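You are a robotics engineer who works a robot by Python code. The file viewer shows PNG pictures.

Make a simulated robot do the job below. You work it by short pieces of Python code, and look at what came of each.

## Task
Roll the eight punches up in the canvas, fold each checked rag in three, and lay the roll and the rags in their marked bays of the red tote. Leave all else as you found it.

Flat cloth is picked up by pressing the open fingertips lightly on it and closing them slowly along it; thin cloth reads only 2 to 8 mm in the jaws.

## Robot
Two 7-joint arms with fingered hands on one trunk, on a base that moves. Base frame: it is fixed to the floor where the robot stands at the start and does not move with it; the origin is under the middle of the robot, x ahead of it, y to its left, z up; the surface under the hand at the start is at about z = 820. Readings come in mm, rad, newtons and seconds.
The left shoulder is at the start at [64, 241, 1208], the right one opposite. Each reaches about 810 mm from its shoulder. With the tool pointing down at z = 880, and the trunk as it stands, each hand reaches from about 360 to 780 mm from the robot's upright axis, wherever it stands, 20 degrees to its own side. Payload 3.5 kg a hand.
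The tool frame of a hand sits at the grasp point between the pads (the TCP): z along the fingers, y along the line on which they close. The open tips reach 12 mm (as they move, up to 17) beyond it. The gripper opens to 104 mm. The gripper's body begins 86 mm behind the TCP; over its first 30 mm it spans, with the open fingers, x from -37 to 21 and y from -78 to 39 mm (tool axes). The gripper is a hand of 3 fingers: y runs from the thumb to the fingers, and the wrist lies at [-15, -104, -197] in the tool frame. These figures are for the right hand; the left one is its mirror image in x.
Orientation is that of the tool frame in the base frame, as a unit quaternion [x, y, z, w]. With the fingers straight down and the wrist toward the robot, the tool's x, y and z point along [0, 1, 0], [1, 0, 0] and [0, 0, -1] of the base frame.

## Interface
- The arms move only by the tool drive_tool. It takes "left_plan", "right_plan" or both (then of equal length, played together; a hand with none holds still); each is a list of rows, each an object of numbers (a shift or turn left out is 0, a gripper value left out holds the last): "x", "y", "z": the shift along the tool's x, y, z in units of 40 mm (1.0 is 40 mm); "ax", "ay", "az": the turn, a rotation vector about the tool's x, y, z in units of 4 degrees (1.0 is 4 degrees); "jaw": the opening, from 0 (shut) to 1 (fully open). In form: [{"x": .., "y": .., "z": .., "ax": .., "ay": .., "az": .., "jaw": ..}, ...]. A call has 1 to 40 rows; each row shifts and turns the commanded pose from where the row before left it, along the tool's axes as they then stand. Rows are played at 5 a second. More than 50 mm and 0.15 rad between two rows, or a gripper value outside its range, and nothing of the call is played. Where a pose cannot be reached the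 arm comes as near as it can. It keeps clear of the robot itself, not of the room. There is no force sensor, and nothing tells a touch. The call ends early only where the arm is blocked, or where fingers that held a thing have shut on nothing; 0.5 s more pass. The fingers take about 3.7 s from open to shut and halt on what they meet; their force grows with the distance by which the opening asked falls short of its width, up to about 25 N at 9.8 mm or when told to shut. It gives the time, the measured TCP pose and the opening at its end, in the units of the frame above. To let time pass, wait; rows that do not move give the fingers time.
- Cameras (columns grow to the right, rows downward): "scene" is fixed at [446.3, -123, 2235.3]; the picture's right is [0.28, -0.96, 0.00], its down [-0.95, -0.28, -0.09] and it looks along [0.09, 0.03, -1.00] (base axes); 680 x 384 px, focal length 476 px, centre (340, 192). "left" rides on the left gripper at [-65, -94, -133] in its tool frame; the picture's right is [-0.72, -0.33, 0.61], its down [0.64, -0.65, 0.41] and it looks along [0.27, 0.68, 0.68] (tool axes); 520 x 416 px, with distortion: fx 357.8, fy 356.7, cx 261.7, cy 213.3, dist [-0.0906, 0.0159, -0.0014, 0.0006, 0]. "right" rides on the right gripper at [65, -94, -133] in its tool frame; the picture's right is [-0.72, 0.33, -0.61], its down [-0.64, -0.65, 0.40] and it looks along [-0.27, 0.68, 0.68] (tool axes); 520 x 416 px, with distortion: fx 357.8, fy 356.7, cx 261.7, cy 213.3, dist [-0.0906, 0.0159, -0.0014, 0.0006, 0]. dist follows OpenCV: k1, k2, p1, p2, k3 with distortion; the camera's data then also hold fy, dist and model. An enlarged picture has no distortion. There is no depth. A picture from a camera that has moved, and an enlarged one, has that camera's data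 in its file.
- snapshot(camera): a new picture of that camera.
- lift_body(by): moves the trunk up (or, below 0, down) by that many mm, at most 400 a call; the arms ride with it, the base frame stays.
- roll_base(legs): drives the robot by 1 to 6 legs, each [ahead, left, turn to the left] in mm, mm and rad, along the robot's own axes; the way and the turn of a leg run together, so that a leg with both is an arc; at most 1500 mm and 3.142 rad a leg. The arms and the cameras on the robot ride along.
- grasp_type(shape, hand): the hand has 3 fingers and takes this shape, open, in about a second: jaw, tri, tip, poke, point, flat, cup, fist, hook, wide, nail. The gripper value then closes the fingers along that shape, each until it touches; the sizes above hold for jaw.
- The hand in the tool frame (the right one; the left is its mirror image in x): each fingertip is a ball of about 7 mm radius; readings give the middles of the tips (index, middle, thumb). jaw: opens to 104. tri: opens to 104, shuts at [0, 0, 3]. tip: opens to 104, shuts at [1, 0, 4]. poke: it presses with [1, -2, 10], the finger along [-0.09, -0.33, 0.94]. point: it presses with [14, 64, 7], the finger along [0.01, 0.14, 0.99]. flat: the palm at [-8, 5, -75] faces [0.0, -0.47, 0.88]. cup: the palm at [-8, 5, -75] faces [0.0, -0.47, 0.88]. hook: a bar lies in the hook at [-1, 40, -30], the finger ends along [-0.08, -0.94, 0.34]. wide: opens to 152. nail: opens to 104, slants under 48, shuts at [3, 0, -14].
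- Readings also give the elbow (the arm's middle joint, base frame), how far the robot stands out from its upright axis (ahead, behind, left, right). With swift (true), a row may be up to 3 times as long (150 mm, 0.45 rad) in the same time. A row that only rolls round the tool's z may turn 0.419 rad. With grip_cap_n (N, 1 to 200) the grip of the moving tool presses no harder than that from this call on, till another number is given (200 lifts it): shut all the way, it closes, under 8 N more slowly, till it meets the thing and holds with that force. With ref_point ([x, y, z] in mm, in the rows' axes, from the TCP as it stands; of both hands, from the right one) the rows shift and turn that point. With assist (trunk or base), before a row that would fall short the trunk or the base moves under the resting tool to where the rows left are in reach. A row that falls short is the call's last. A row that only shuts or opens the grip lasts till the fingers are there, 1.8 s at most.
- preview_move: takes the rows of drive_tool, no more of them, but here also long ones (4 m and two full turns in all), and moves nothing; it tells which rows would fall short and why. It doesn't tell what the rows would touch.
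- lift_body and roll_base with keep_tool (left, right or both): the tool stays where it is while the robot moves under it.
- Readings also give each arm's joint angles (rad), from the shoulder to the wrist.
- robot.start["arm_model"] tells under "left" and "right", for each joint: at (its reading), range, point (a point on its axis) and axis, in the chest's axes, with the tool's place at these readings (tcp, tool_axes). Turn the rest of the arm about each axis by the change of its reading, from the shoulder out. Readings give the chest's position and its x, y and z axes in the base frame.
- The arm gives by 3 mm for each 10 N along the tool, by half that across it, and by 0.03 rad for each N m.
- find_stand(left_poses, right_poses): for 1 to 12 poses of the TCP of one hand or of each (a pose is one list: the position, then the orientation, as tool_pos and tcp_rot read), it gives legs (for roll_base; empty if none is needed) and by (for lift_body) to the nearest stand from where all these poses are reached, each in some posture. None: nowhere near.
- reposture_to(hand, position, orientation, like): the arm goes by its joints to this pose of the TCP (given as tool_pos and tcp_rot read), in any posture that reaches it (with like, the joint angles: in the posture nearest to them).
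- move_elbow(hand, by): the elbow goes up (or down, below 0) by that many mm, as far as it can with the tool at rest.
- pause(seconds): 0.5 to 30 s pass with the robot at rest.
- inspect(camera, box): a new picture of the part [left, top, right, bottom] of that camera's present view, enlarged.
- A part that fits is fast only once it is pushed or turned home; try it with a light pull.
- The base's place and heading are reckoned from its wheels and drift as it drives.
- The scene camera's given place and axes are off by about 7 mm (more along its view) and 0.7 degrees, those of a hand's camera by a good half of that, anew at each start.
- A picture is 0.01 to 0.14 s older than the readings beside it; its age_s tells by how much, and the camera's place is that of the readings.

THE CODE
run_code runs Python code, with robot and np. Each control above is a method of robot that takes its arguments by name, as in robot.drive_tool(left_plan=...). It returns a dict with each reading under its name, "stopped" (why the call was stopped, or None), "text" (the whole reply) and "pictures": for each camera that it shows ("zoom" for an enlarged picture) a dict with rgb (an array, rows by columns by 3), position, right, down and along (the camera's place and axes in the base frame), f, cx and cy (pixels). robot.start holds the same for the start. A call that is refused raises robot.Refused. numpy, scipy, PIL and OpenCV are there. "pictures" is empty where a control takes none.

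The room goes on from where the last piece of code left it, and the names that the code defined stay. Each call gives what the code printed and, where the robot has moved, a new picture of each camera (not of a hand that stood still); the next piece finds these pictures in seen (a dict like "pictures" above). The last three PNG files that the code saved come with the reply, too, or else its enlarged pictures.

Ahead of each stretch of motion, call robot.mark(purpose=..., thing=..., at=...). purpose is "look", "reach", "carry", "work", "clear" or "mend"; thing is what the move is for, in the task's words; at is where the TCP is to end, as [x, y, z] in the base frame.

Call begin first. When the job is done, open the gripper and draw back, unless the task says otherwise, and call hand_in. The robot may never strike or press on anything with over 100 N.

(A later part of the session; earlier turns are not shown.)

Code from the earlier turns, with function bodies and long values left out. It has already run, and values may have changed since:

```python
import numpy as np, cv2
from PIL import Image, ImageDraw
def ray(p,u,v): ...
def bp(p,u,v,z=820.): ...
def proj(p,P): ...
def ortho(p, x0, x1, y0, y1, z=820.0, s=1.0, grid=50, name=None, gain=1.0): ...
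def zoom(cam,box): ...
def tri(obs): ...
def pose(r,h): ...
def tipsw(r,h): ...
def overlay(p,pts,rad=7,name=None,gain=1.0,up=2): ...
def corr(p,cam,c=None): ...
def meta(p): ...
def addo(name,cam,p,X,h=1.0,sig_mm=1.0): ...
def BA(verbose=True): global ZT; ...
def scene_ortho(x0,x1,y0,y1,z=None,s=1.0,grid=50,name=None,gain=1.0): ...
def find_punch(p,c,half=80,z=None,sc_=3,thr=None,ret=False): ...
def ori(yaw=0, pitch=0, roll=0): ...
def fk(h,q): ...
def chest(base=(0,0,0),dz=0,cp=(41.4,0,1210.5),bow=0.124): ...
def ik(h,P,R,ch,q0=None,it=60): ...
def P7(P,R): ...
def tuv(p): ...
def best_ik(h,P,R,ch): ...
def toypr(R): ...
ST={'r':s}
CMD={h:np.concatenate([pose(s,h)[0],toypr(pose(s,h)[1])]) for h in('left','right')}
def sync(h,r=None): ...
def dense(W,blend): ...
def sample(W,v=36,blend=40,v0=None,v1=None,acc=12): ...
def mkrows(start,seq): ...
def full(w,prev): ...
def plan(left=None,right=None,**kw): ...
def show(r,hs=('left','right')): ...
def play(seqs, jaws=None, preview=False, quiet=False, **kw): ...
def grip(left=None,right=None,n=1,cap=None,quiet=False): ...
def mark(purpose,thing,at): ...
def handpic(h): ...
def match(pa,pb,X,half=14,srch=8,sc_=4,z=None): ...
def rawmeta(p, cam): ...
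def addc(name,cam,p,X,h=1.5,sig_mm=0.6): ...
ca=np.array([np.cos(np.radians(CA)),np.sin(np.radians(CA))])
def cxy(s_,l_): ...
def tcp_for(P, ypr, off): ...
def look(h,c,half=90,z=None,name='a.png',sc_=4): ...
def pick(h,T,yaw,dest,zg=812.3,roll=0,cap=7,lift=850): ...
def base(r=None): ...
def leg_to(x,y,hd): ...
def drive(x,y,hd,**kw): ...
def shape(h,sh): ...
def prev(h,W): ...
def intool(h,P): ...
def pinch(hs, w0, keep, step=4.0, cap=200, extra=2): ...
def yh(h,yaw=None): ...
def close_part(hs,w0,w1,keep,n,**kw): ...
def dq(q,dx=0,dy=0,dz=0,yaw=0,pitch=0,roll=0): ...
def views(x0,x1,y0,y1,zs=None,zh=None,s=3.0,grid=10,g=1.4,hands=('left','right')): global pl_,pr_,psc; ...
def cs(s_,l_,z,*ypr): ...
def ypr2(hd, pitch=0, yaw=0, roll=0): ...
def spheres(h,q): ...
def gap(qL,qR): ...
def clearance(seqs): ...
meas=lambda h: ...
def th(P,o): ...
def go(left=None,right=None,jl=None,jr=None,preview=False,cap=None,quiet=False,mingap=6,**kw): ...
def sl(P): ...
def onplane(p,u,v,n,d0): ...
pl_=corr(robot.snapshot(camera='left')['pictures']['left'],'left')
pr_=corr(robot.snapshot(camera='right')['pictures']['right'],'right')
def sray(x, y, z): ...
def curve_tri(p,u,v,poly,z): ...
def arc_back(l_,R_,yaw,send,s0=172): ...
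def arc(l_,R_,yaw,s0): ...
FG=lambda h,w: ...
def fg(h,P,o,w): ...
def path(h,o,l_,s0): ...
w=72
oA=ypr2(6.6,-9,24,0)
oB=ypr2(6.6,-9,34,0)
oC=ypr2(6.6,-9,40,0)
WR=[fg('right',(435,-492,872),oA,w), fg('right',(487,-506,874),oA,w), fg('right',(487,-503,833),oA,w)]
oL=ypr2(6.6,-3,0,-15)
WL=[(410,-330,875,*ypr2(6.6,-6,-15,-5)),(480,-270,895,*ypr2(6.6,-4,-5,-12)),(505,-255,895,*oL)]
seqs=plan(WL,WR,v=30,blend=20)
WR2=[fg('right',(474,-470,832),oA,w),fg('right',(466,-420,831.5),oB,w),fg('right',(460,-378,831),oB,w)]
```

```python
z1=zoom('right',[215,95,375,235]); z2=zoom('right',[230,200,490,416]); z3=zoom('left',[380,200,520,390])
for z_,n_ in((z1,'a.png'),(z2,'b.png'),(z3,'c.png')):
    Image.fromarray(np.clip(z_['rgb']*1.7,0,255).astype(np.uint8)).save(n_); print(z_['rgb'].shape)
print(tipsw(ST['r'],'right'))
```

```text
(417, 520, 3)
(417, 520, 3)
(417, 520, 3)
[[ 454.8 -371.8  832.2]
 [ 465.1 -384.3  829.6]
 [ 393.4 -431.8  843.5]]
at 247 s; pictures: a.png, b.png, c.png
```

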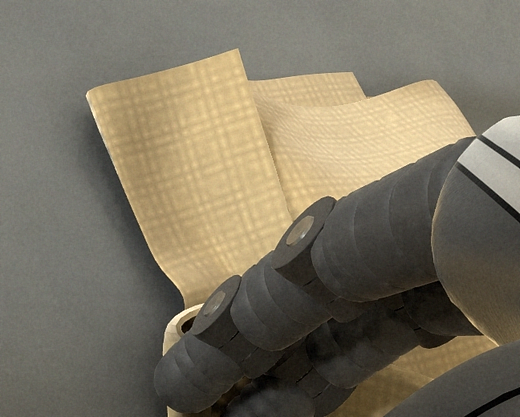

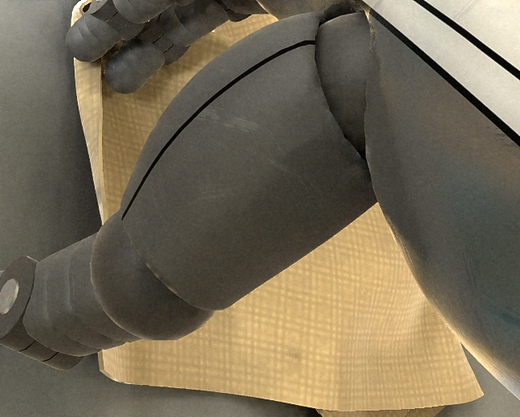

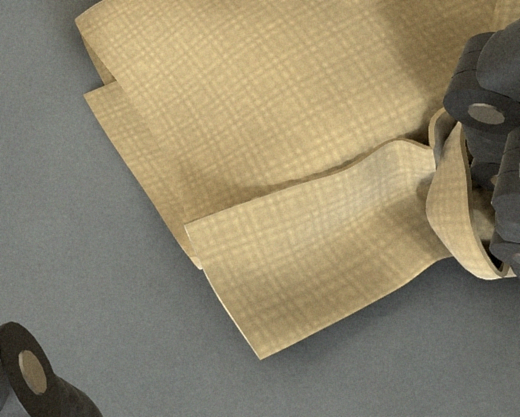

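```python
q=CMD['right'].copy()
W=[dq(q,-1,-2,-3.2),dq(q,-8,-30,-3.2),dq(q,-15,-62,-3.2)]
mark('mend','canvas tail',W[-1])
go(None,W,v=12,blend=4)
views(380,620,-580,-240,zs=830,zh=832,s=2.5,hands=())
Image.fromarray(pl_['rgb']).resize((1040,832)).save('a.png'); Image.fromarray(pr_['rgb']).resize((1040,832)).save('b.png')
print(tipsw(ST['r'],'right'))
```

```text
R t 248.9 pos [ 411.6 -464.9  838.5] ypr [41. -7.  5.] err [-0.1  1.1  1.4] w 70.6 el [310.0, -809.0, 992.0] q [0.72, 0.54, -1.13, 2.14, 0.52, -1.38, 0.72]
[ 422.7 -291.8 1044.7] [ 315.4 -475.6  991.8]
[[ 439.9 -432.9  830.6]
 [ 450.2 -445.4  827.9]
 [ 378.5 -493.   841.1]]
at 249 s; pictures: scene, right, c.png, a.png, b.png
```

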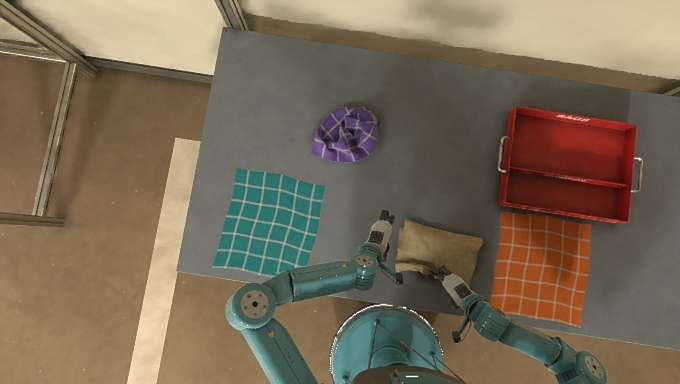

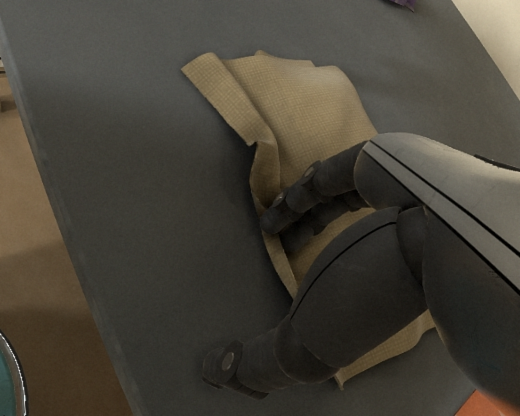

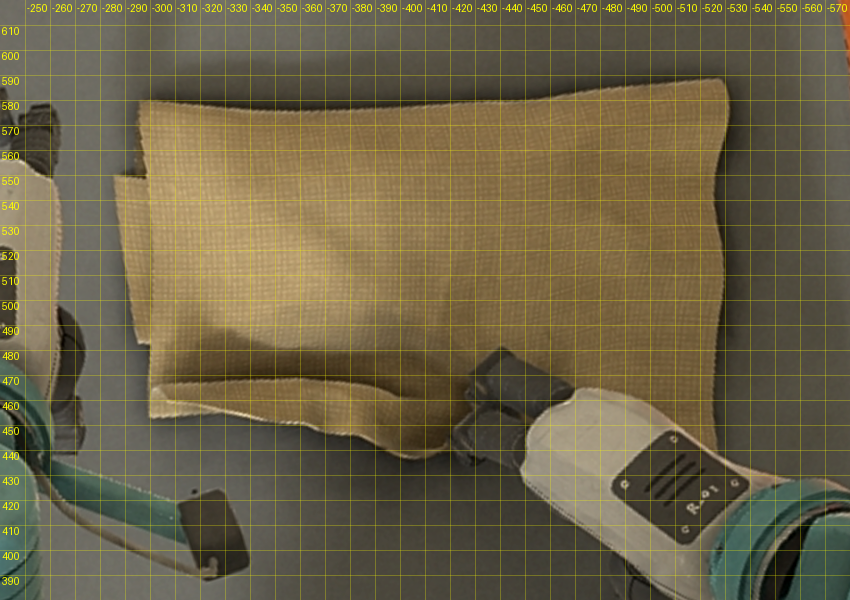

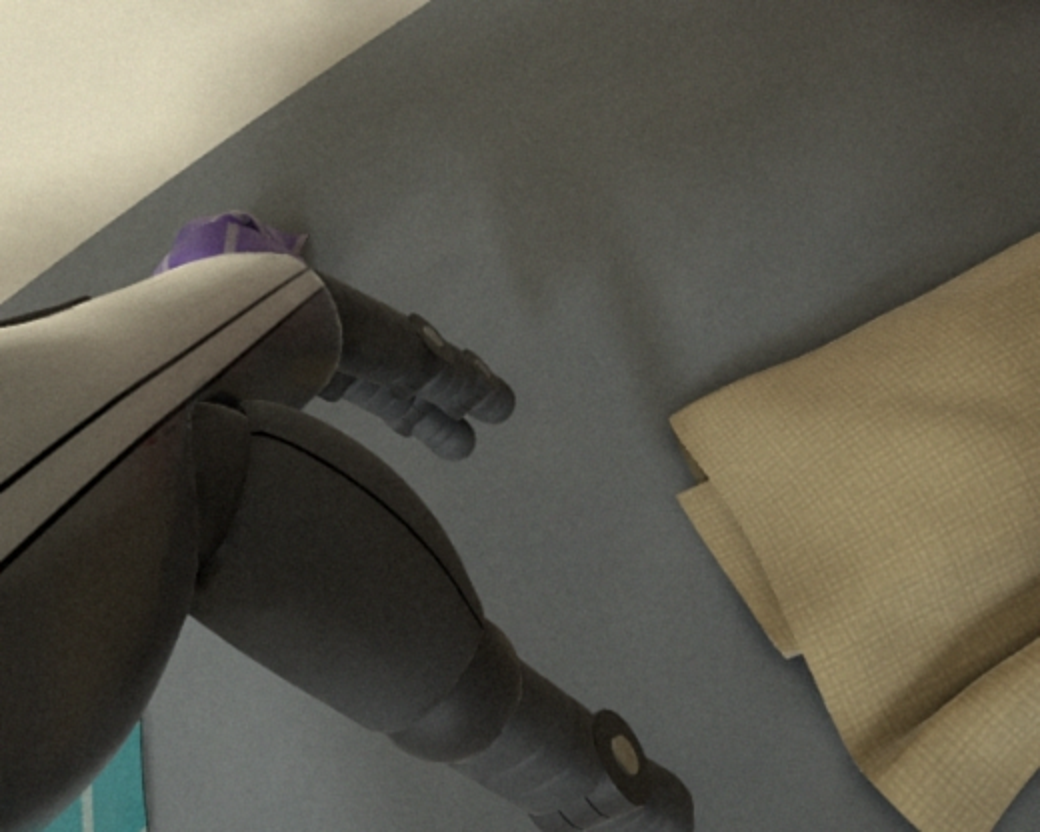

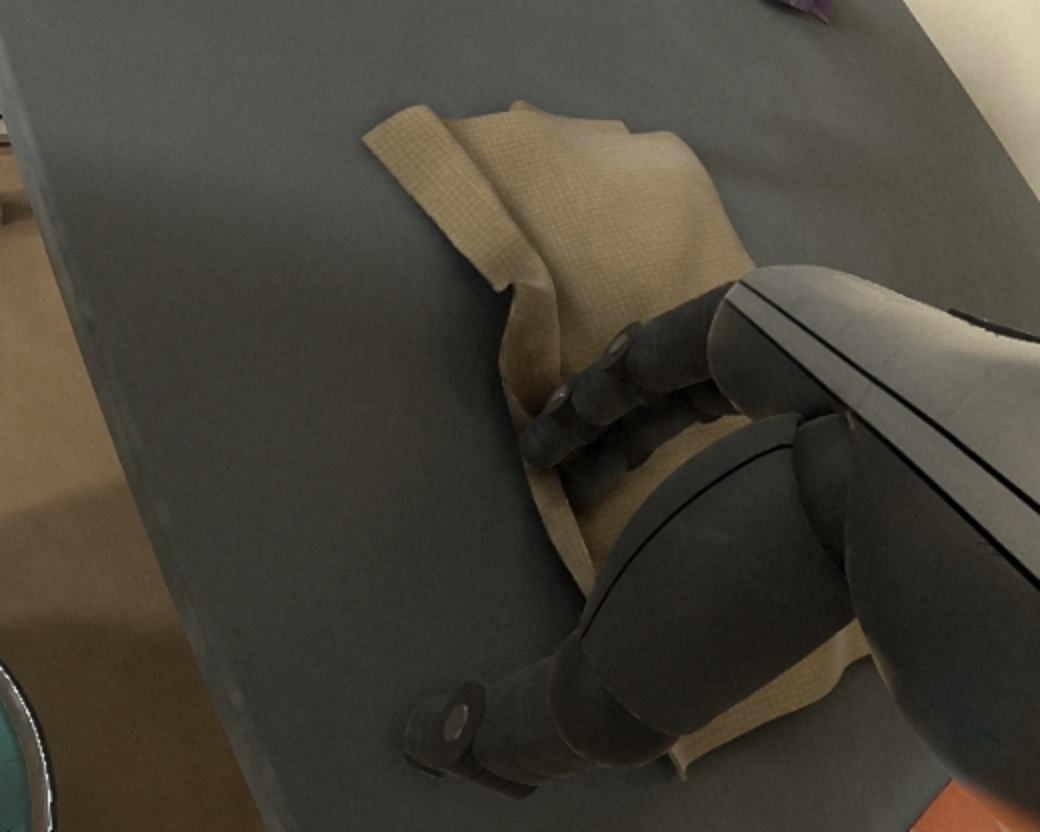

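```python
q=CMD['right'].copy()
oE=(20,-8,0)
W=[dq(q,0,0,22),fg('right',(455,-432,868),(32,-8,2),w),fg('right',(482,-408,860),oE,w)]
mark('reach','canvas hem',W[-1])
go(None,W,v=22,blend=12)
views(380,620,-580,-240,zs=835,zh=832,s=2.5,hands=())
Image.fromarray(pl_['rgb']).resize((1040,832)).save('a.png'); Image.fromarray(pr_['rgb']).resize((1040,832)).save('b.png')
print(tipsw(ST['r'],'right'))
```

```text
R t 251.1 pos [ 440.9 -420.2  869.7] ypr [20.  -8.3 -0.2] err [-0.7 -0.2  0.2] w 70.6 el [339.0, -723.0, 991.0] q [0.83, 0.26, -1.15, 2.0, 0.35, -1.74, 1.03]
[ 422.8 -292.  1044.7] [ 345.  -383.2 1019.1]
[[ 478.6 -400.8  860.3]
 [ 484.  -416.3  859.1]
 [ 400.1 -434.8  873.3]]
at 251 s; pictures: scene, right, c.png, a.png, b.png
```

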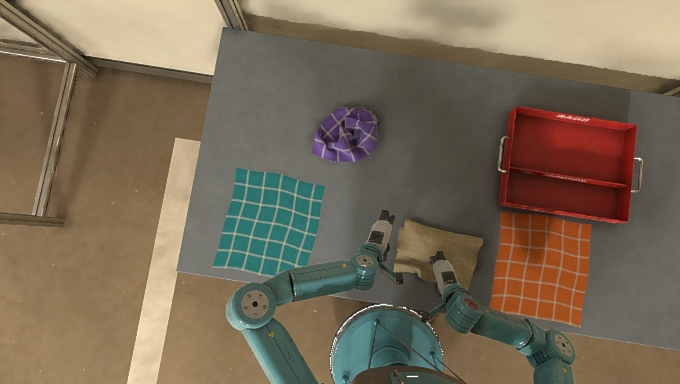

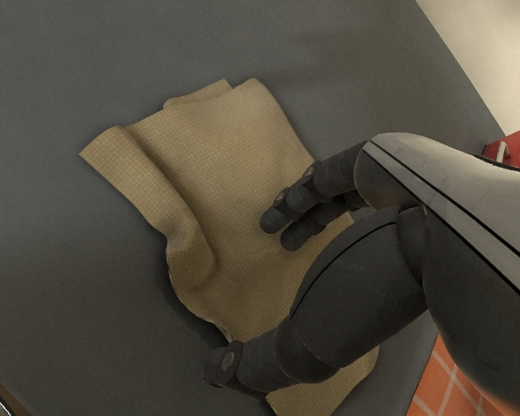

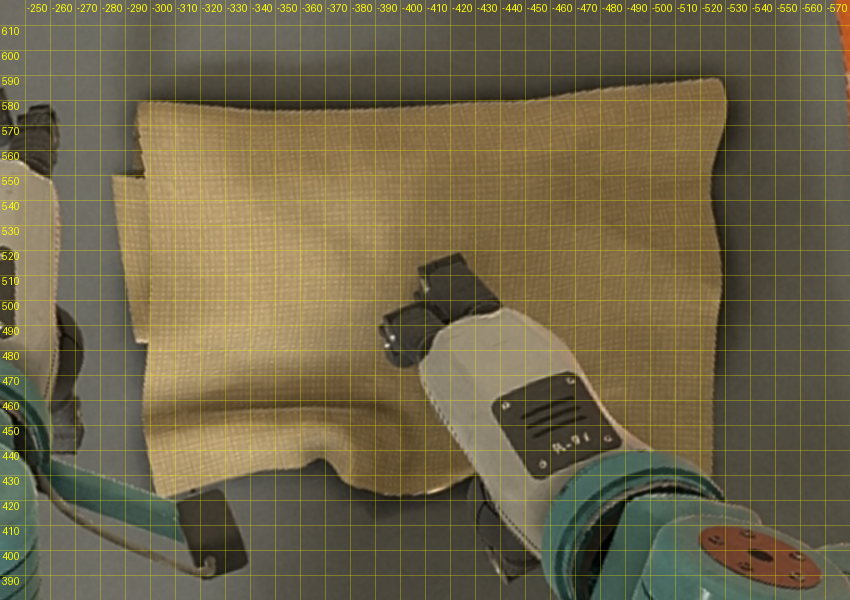

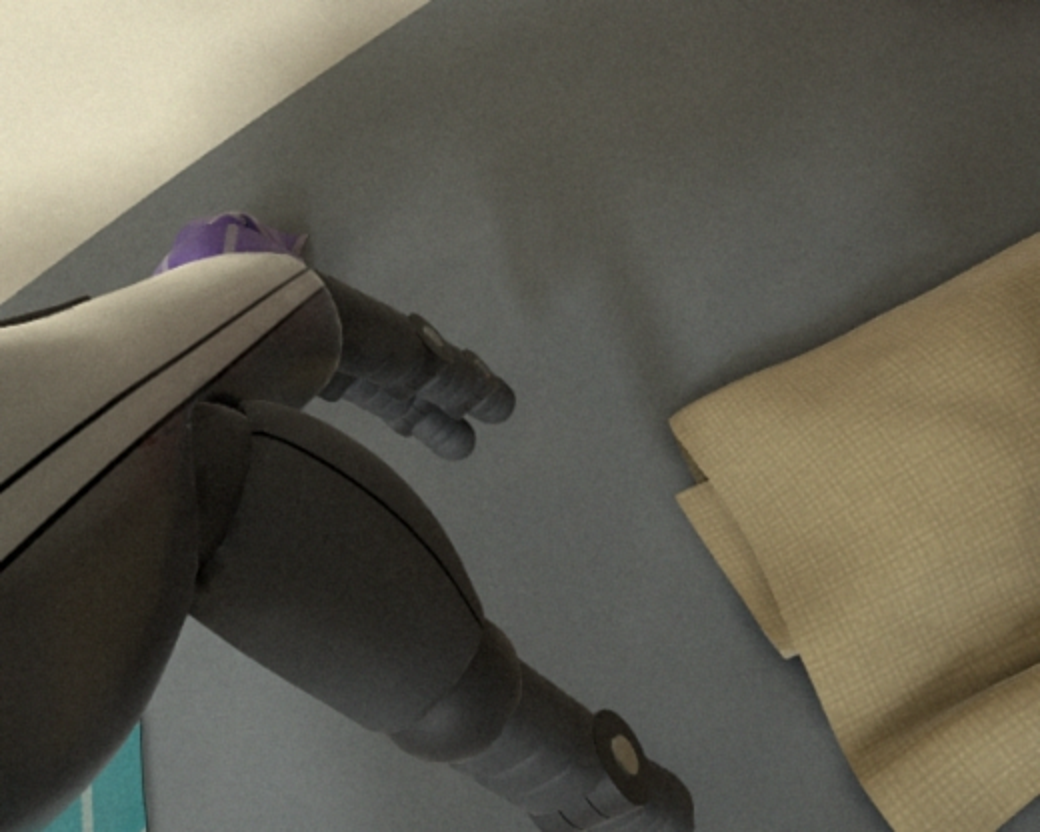

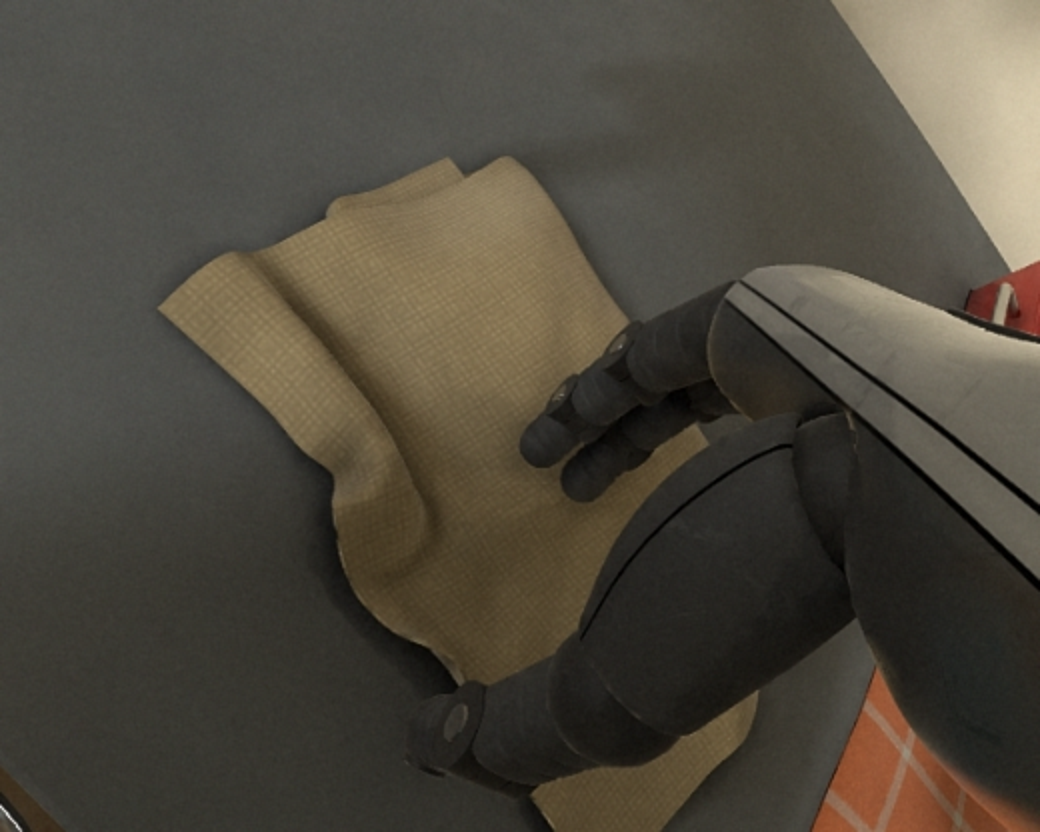

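```python
oD=(42,-8,0)
Pd=np.array([442,-418.]); Pe=Pd-ca*30
W=[fg('right',(446,-417,848),(36,-8,0),w),fg('right',(*Pd,831),oD,w)]
mark('reach','canvas tail',W[-1])
go(None,W,v=20,blend=10,quiet=True)
W=[fg('right',(*(Pd-ca*1),824.5),oD,w),fg('right',(*Pe,824.5),oD,w)]
mark('work','canvas tail',W[-1])
go(None,W,v=6,blend=2)
views(380,620,-580,-240,zs=835,zh=832,s=2.5,hands=())
Image.fromarray(pl_['rgb']).resize((1040,832)).save('a.png'); Image.fromarray(pr_['rgb']).resize((1040,832)).save('b.png')
print(tipsw(ST['r'],'right'))
```

```text
R t 255.0 pos [ 380.7 -446.5  837.1] ypr [42.3 -6.9 -0.2] err [1.5 1.3 3.1] w 71.0 el [315.0, -784.0, 985.0] q [0.75, 0.46, -1.26, 2.19, 0.38, -1.5, 0.8]
[ 422.7 -291.9 1044.7] [ 275.6 -450.2  985.1]
[[ 408.5 -414.1  828.7]
 [ 419.4 -425.3  828.3]
 [ 348.4 -475.5  839.7]]
at 255 s; pictures: scene, right, c.png, a.png, b.png
```

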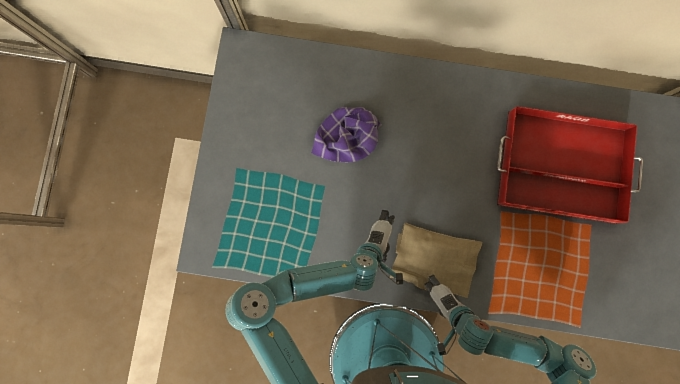

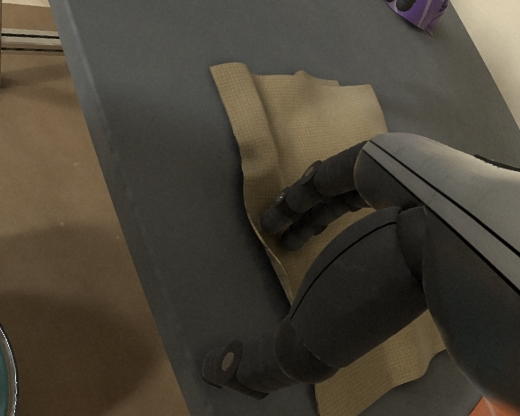

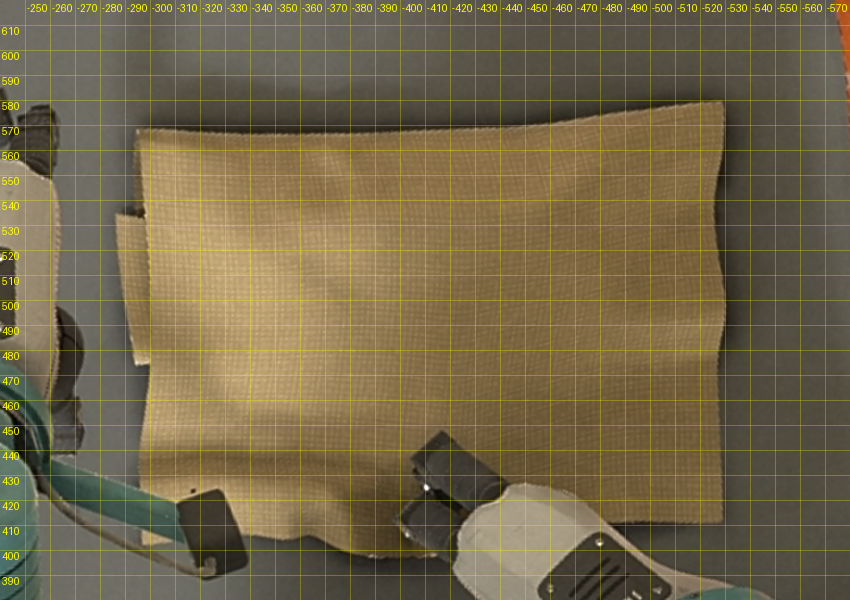

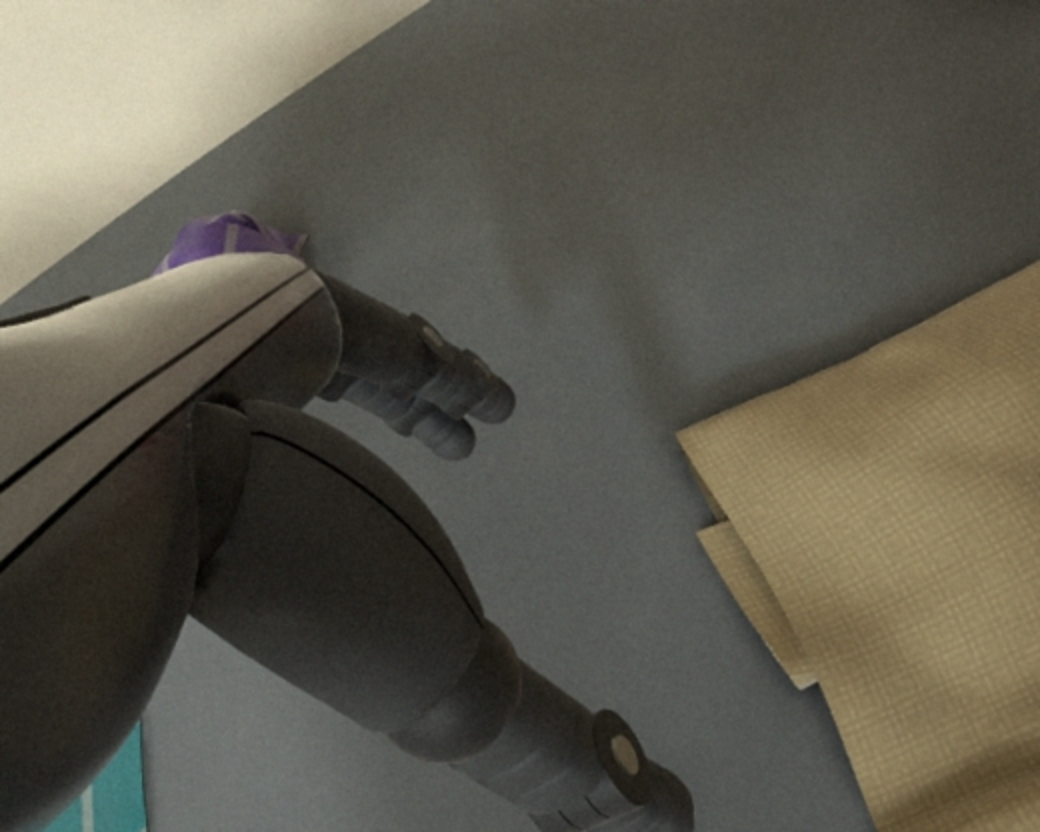

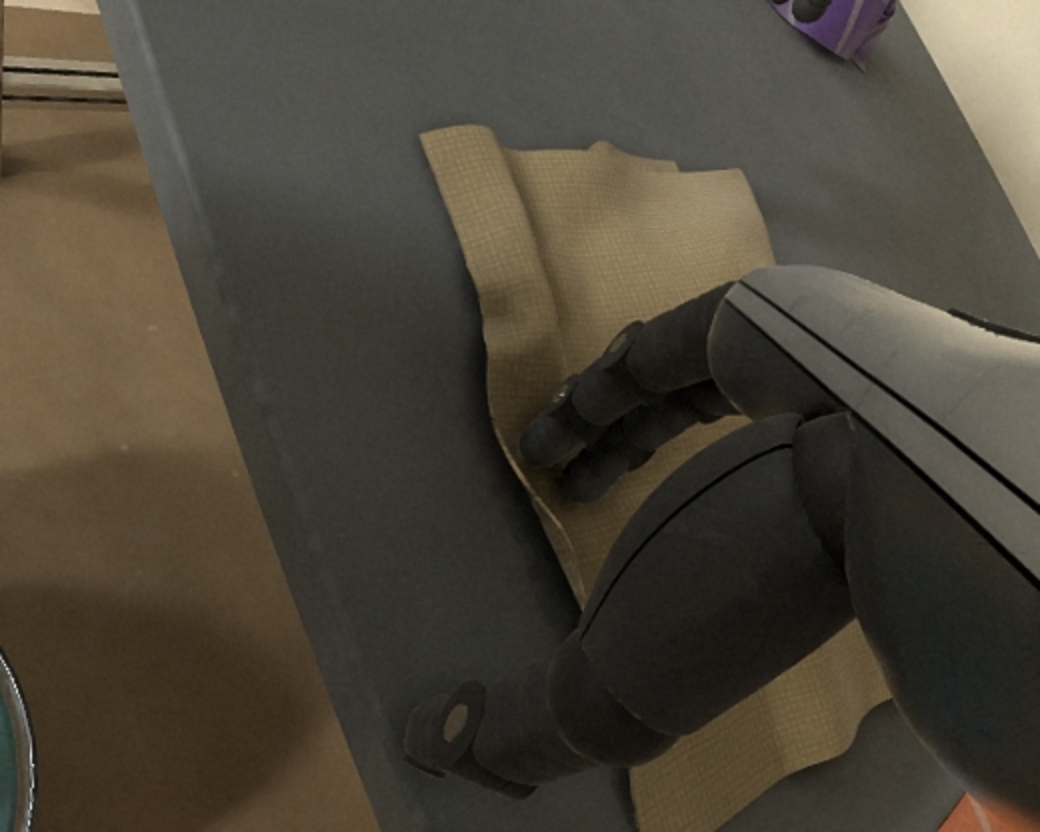

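```python
for rl in (-8,-12,-16,-20):
  for pt in (0,-3):
    oL=ypr2(4,pt,0,rl)
    qL=np.array([473+8+50,-412,834.5,*oL])
    print(rl,pt,gap(qL,CMD['right']),gap(dq(qL,-12),dq(CMD['right'],-35,-3)),gap(dq(qL,-28),dq(CMD['right'],-35,-3)), gap(dq(qL,0,60,40),CMD['right']))
prev('right',[dq(CMD['right'],-40,-4)])
```

```text
-8 0 (np.float64(19.0), (np.int64(0), np.int64(4))) (np.float64(36.9), (np.int64(0), np.int64(4))) (np.float64(23.6), (np.int64(0), np.int64(4))) (np.float64(53.8), (np.int64(0), np.int64(4)))
-8 -3 (np.float64(27.3), (np.int64(0), np.int64(4))) (np.float64(45.5), (np.int64(0), np.int64(4))) (np.float64(32.2), (np.int64(0), np.int64(4))) (np.float64(61.5), (np.int64(0), np.int64(4)))
-12 0 (np.float64(18.1), (np.int64(0), np.int64(4))) (np.float64(36.3), (np.int64(0), np.int64(4))) (np.float64(23.1), (np.int64(0), np.int64(4))) (np.float64(59.8), (np.int64(0), np.int64(4)))
-12 -3 (np.float64(26.8), (np.int64(0), np.int64(4))) (np.float64(45.2), (np.int64(0), np.int64(4))) (np.float64(31.9), (np.int64(0), np.int64(4))) (np.float64(67.3), (np.int64(0), np.int64(4)))
-16 0 (np.float64(18.2), (np.int64(0), np.int64(4))) (np.float64(36.6), (np.int64(0), np.int64(4))) (np.float64(23.5), (np.int64(0), np.int64(4))) (np.float64(65.9), (np.int64(0), np.int64(4)))
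-16 -3 (np.float64(27.1), (np.int64(0), np.int64(4))) (np.float64(45.7), (np.int64(0), np.int64(4))) (np.float64(32.5), (np.int64(0), np.int64(4))) (np.float64(73.2), (np.int64(0), np.int64(4)))
-20 0 (np.float64(19.3), (np.int64(0), np.int64(4))) (np.float64(37.7), (np.int64(0), np.int64(4))) (np.float64(25.0), (np.int64(0), np.int64(4))) (np.float64(72.2), (np.int64(0), np.int64(4)))
-20 -3 (np.float64(28.3), (np.int64(0), np.int64(4))) (np.float64(46.8), (np.int64(0), np.int64(4))) (np.float64(33.9), (np.int64(0), np.int64(4))) (np.float64(79.2), (np.int64(0), np.int64(4)))
every row is in reach
at 257 s; pictures: scene
```

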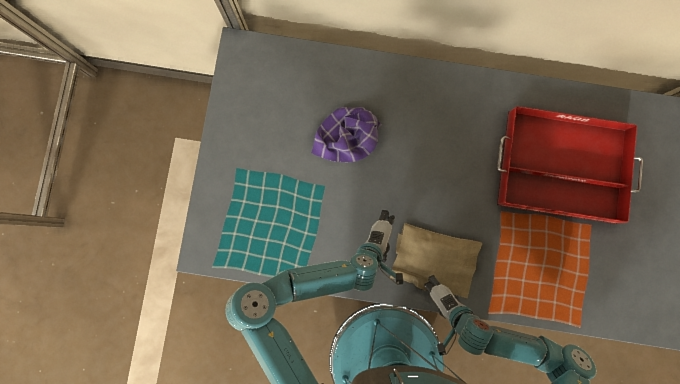

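```python
oL=ypr2(4,-1.5,0,-12)
WL=[(525,-345,885,*ypr2(5,-3,0,-14)),(531,-410,868,*oL)]
mark('reach','canvas roll',(531,-412,835))
go(WL,None,v=28,blend=30)
views(380,620,-580,-240,zs=835,zh=838,s=2.5,hands=())
Image.fromarray(pl_['rgb']).resize((1040,832)).save('a.png'); Image.fromarray(pr_['rgb']).resize((1040,832)).save('b.png')
print(tipsw(ST['r'],'left'))
```

```text
L t 259.6 pos [ 530.7 -410.2  868.6] ypr [  3.8  -1.5 -11.9] err [-0.3 -0.2  0.6] w 95.6 el [360.0, -116.0, 1176.0] q [1.62, 0.32, -1.99, 1.79, 0.68, -1.03, 1.89]
[ 444.  -451.5 1014.5] [ 274.9 -450.3  985.1]
[[ 589.2 -411.7  865.9]
 [ 589.  -396.3  861.8]
 [ 471.4 -413.5  869.8]]
at 260 s; pictures: scene, left, c.png, a.png, b.png
```

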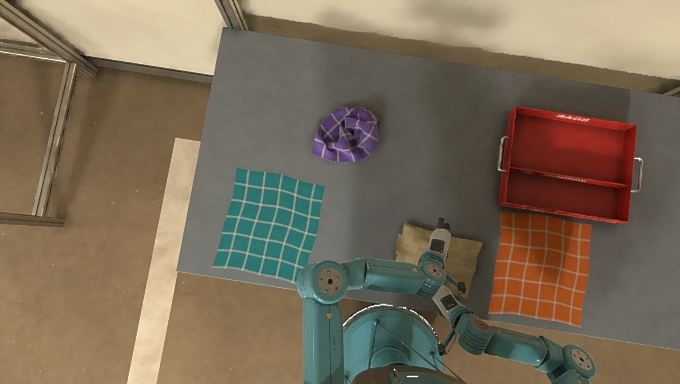

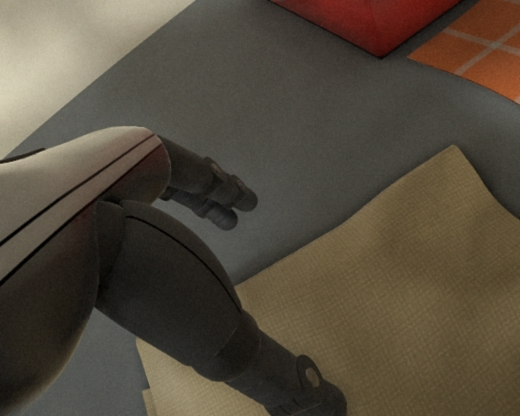

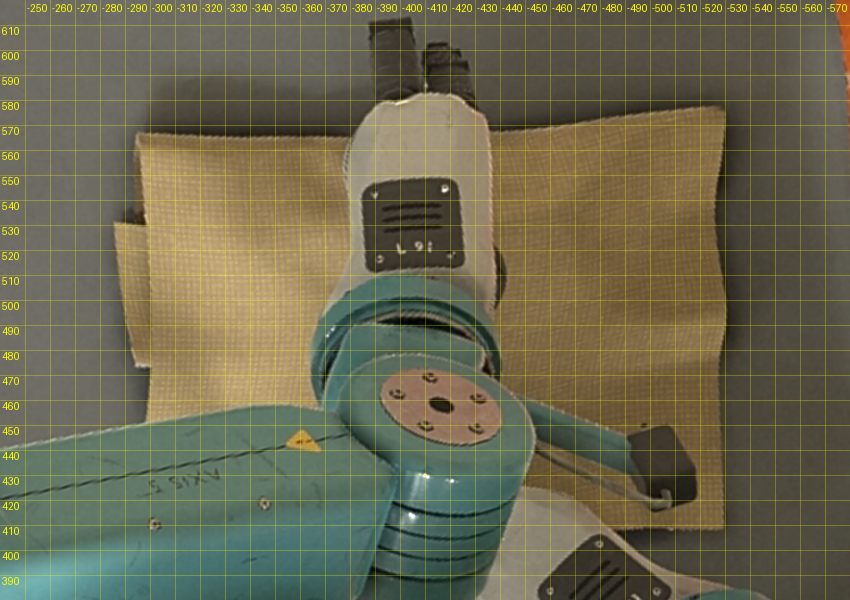

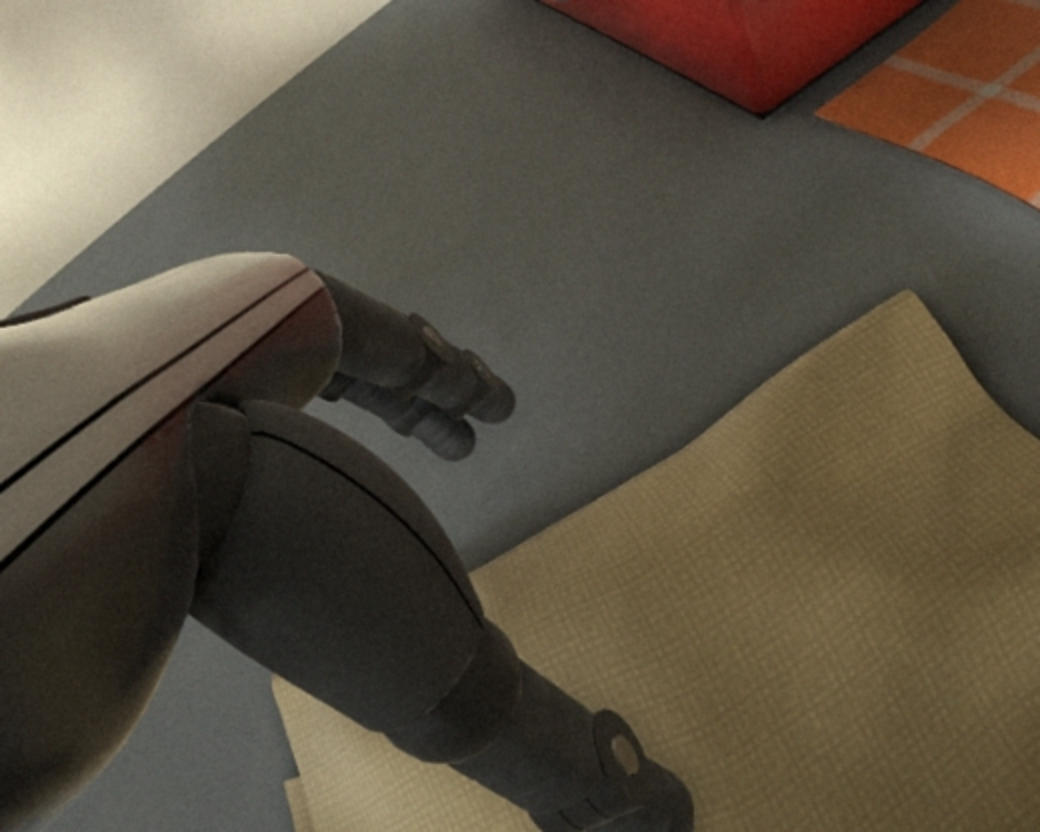

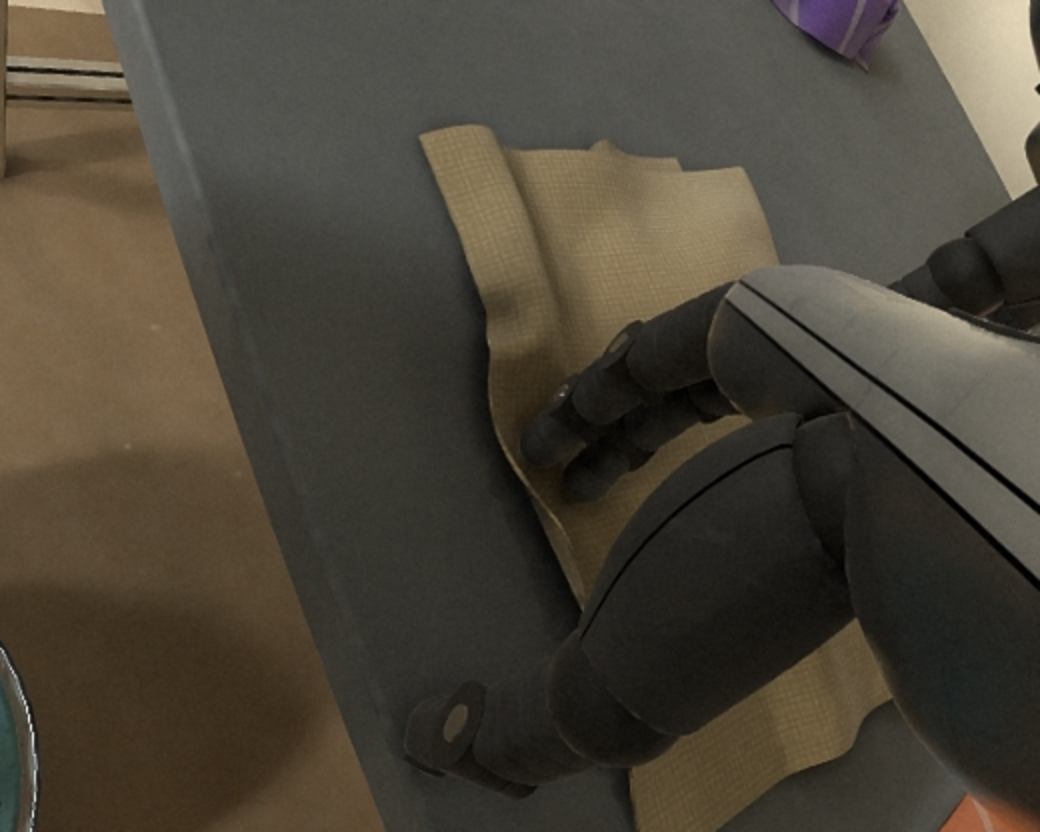

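```python
oL=ypr2(4,0,0,-11)
WL=[(529,-413,834.6,*oL)]
go(WL,None,v=12)
views(380,620,-580,-240,zs=835,zh=838,s=2.5,hands=())
Image.fromarray(pl_['rgb']).resize((1040,832)).save('a.png'); Image.fromarray(pr_['rgb']).resize((1040,832)).save('b.png')
print(tipsw(ST['r'],'left'))
```

```text
L t 263.5 pos [ 528.9 -412.8  835.3] ypr [  3.8   0.2 -11. ] err [-0.1  0.2  0.7] w 94.8 el [360.0, -127.0, 1154.0] q [1.55, 0.28, -2.02, 1.74, 0.56, -1.03, 1.95]
[ 438.  -456.6  977.1] [ 275.1 -450.4  985.4]
[[ 587.4 -414.2  834.2]
 [ 587.3 -398.7  830.4]
 [ 469.6 -416.1  834.8]]
at 264 s; pictures: scene, left, c.png, a.png, b.png
```

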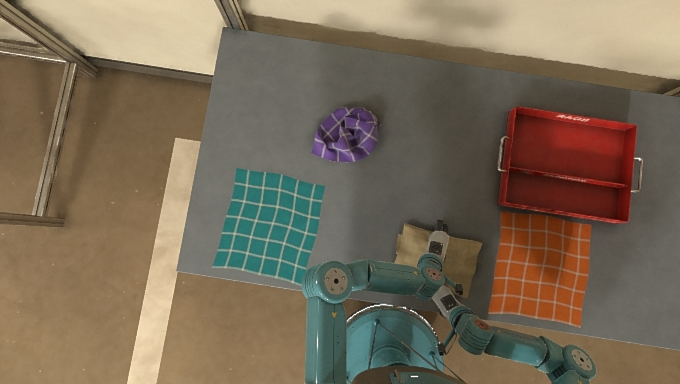

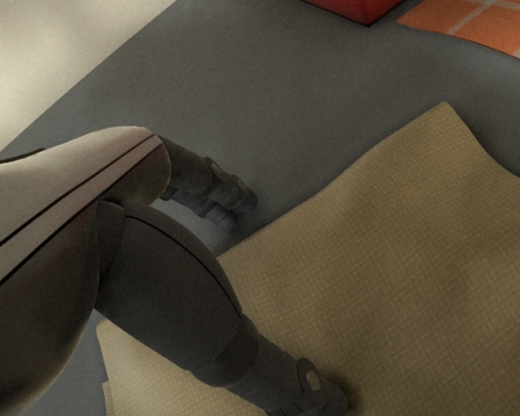

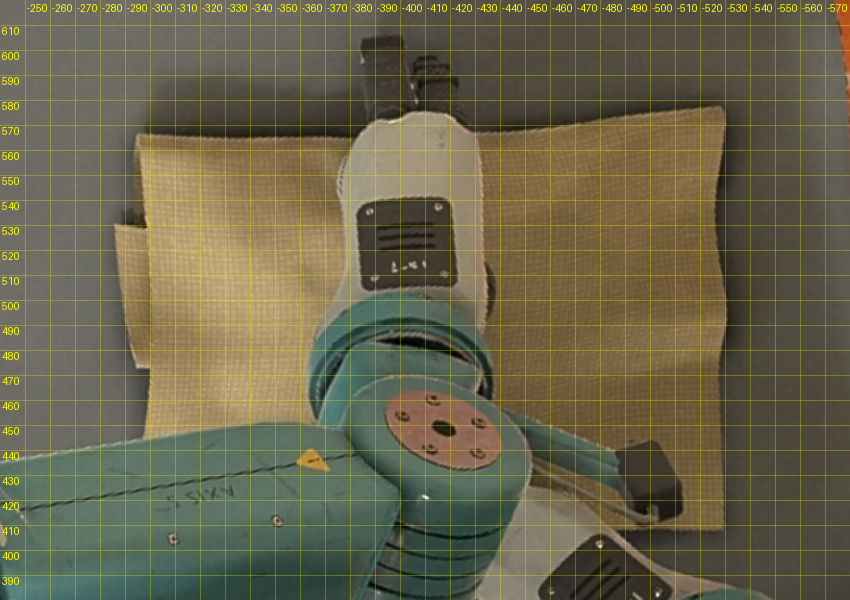

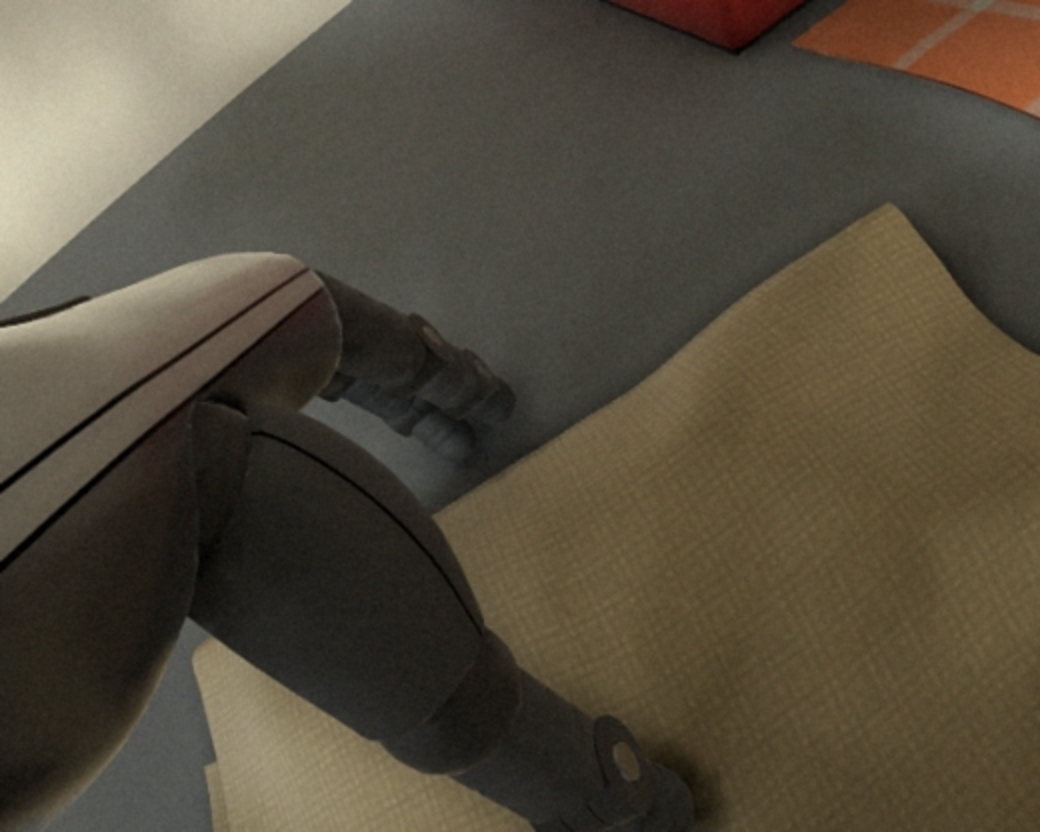

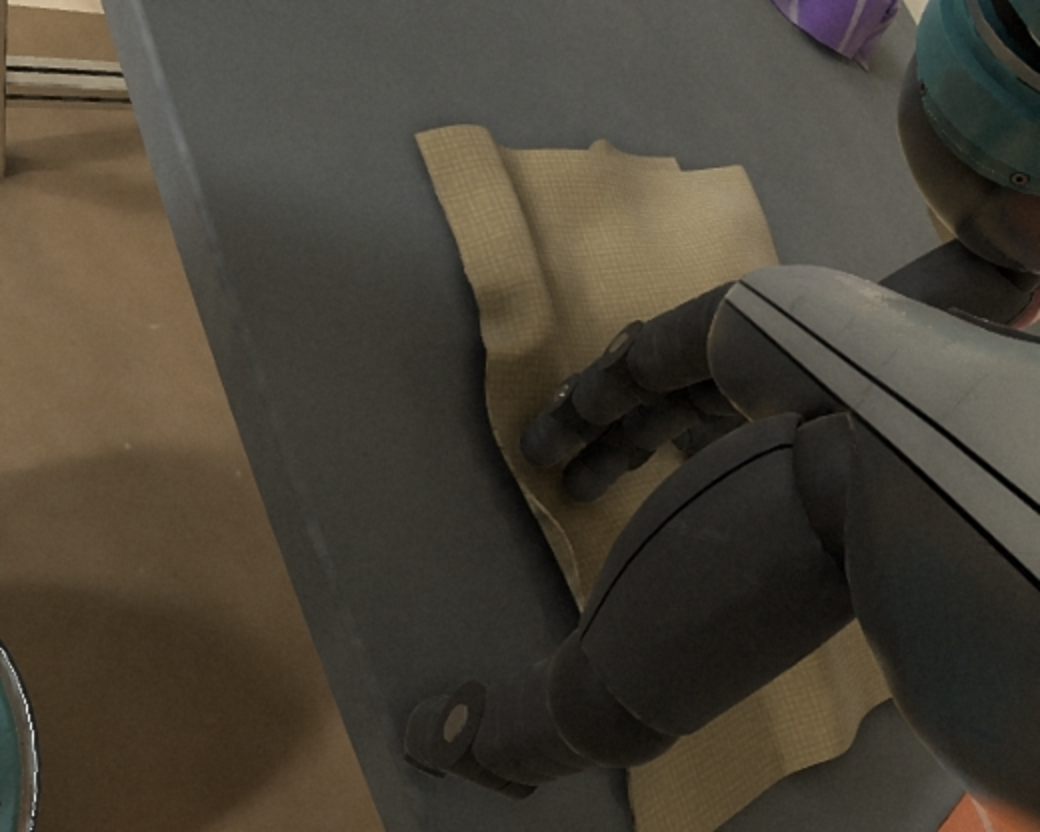

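```python
def gather(w0,w1,dthumb,pull,n,lead=0,cap=6):
    qL=CMD['left'].copy(); qR=CMD['right'].copy(); SL=[];SR=[];J={}
    for k in range(1,n+2):
        f=min(1,k/n); q=qL.copy(); q[:2]+=yh('left')*(dthumb-(w0-w1)/2)*f; SL.append(q)
        g=np.clip((k-lead)/(n+1-lead),0,1); q=qR.copy(); q[:2]-=ca*pull*g; SR.append(q)
        if k<=n: J[k-1]=w0+(w1-w0)*f
    seqs={'left':np.array(SL),'right':np.array(SR)}
    print(clearance(seqs))
    return play(seqs,{'left':J},grip_cap_n=cap)
mark('work','canvas roll',dq(CMD['left'],-13))
gather(104,72,3,18,8,lead=3)
views(380,620,-580,-240,zs=835,zh=838,s=2.5,hands=())
Image.fromarray(pl_['rgb']).resize((1040,832)).save('a.png'); Image.fromarray(pr_['rgb']).resize((1040,832)).save('b.png')
print(tipsw(ST['r'],'left'))
```

```text
((np.float64(13.5), (np.int64(0), np.int64(4))), 2, 9)
L t 266.1 pos [ 516.  -413.3  835.8] ypr [  3.8   0.1 -10.9] err [-0.   0.6  1.2] w 85.0 el [358.0, -123.0, 1152.0] q [1.54, 0.29, -2.02, 1.79, 0.54, -1.07, 1.97]
R t 266.1 pos [ 364.9 -448.7  837.4] ypr [42.  -6.8 -0.2] err [3.5 1.1 3.4] w 71.8 el [309.0, -786.0, 981.0] q [0.72, 0.46, -1.28, 2.23, 0.34, -1.53, 0.83]
[ 425.3 -457.2  977.9] [ 259.5 -452.2  984.8]
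[[ 561.8 -417.7  830.4]
 [ 561.5 -399.5  829.8]
 [ 468.5 -417.   832.3]]
at 266 s; pictures: scene, right, left, c.png, a.png, b.png
```

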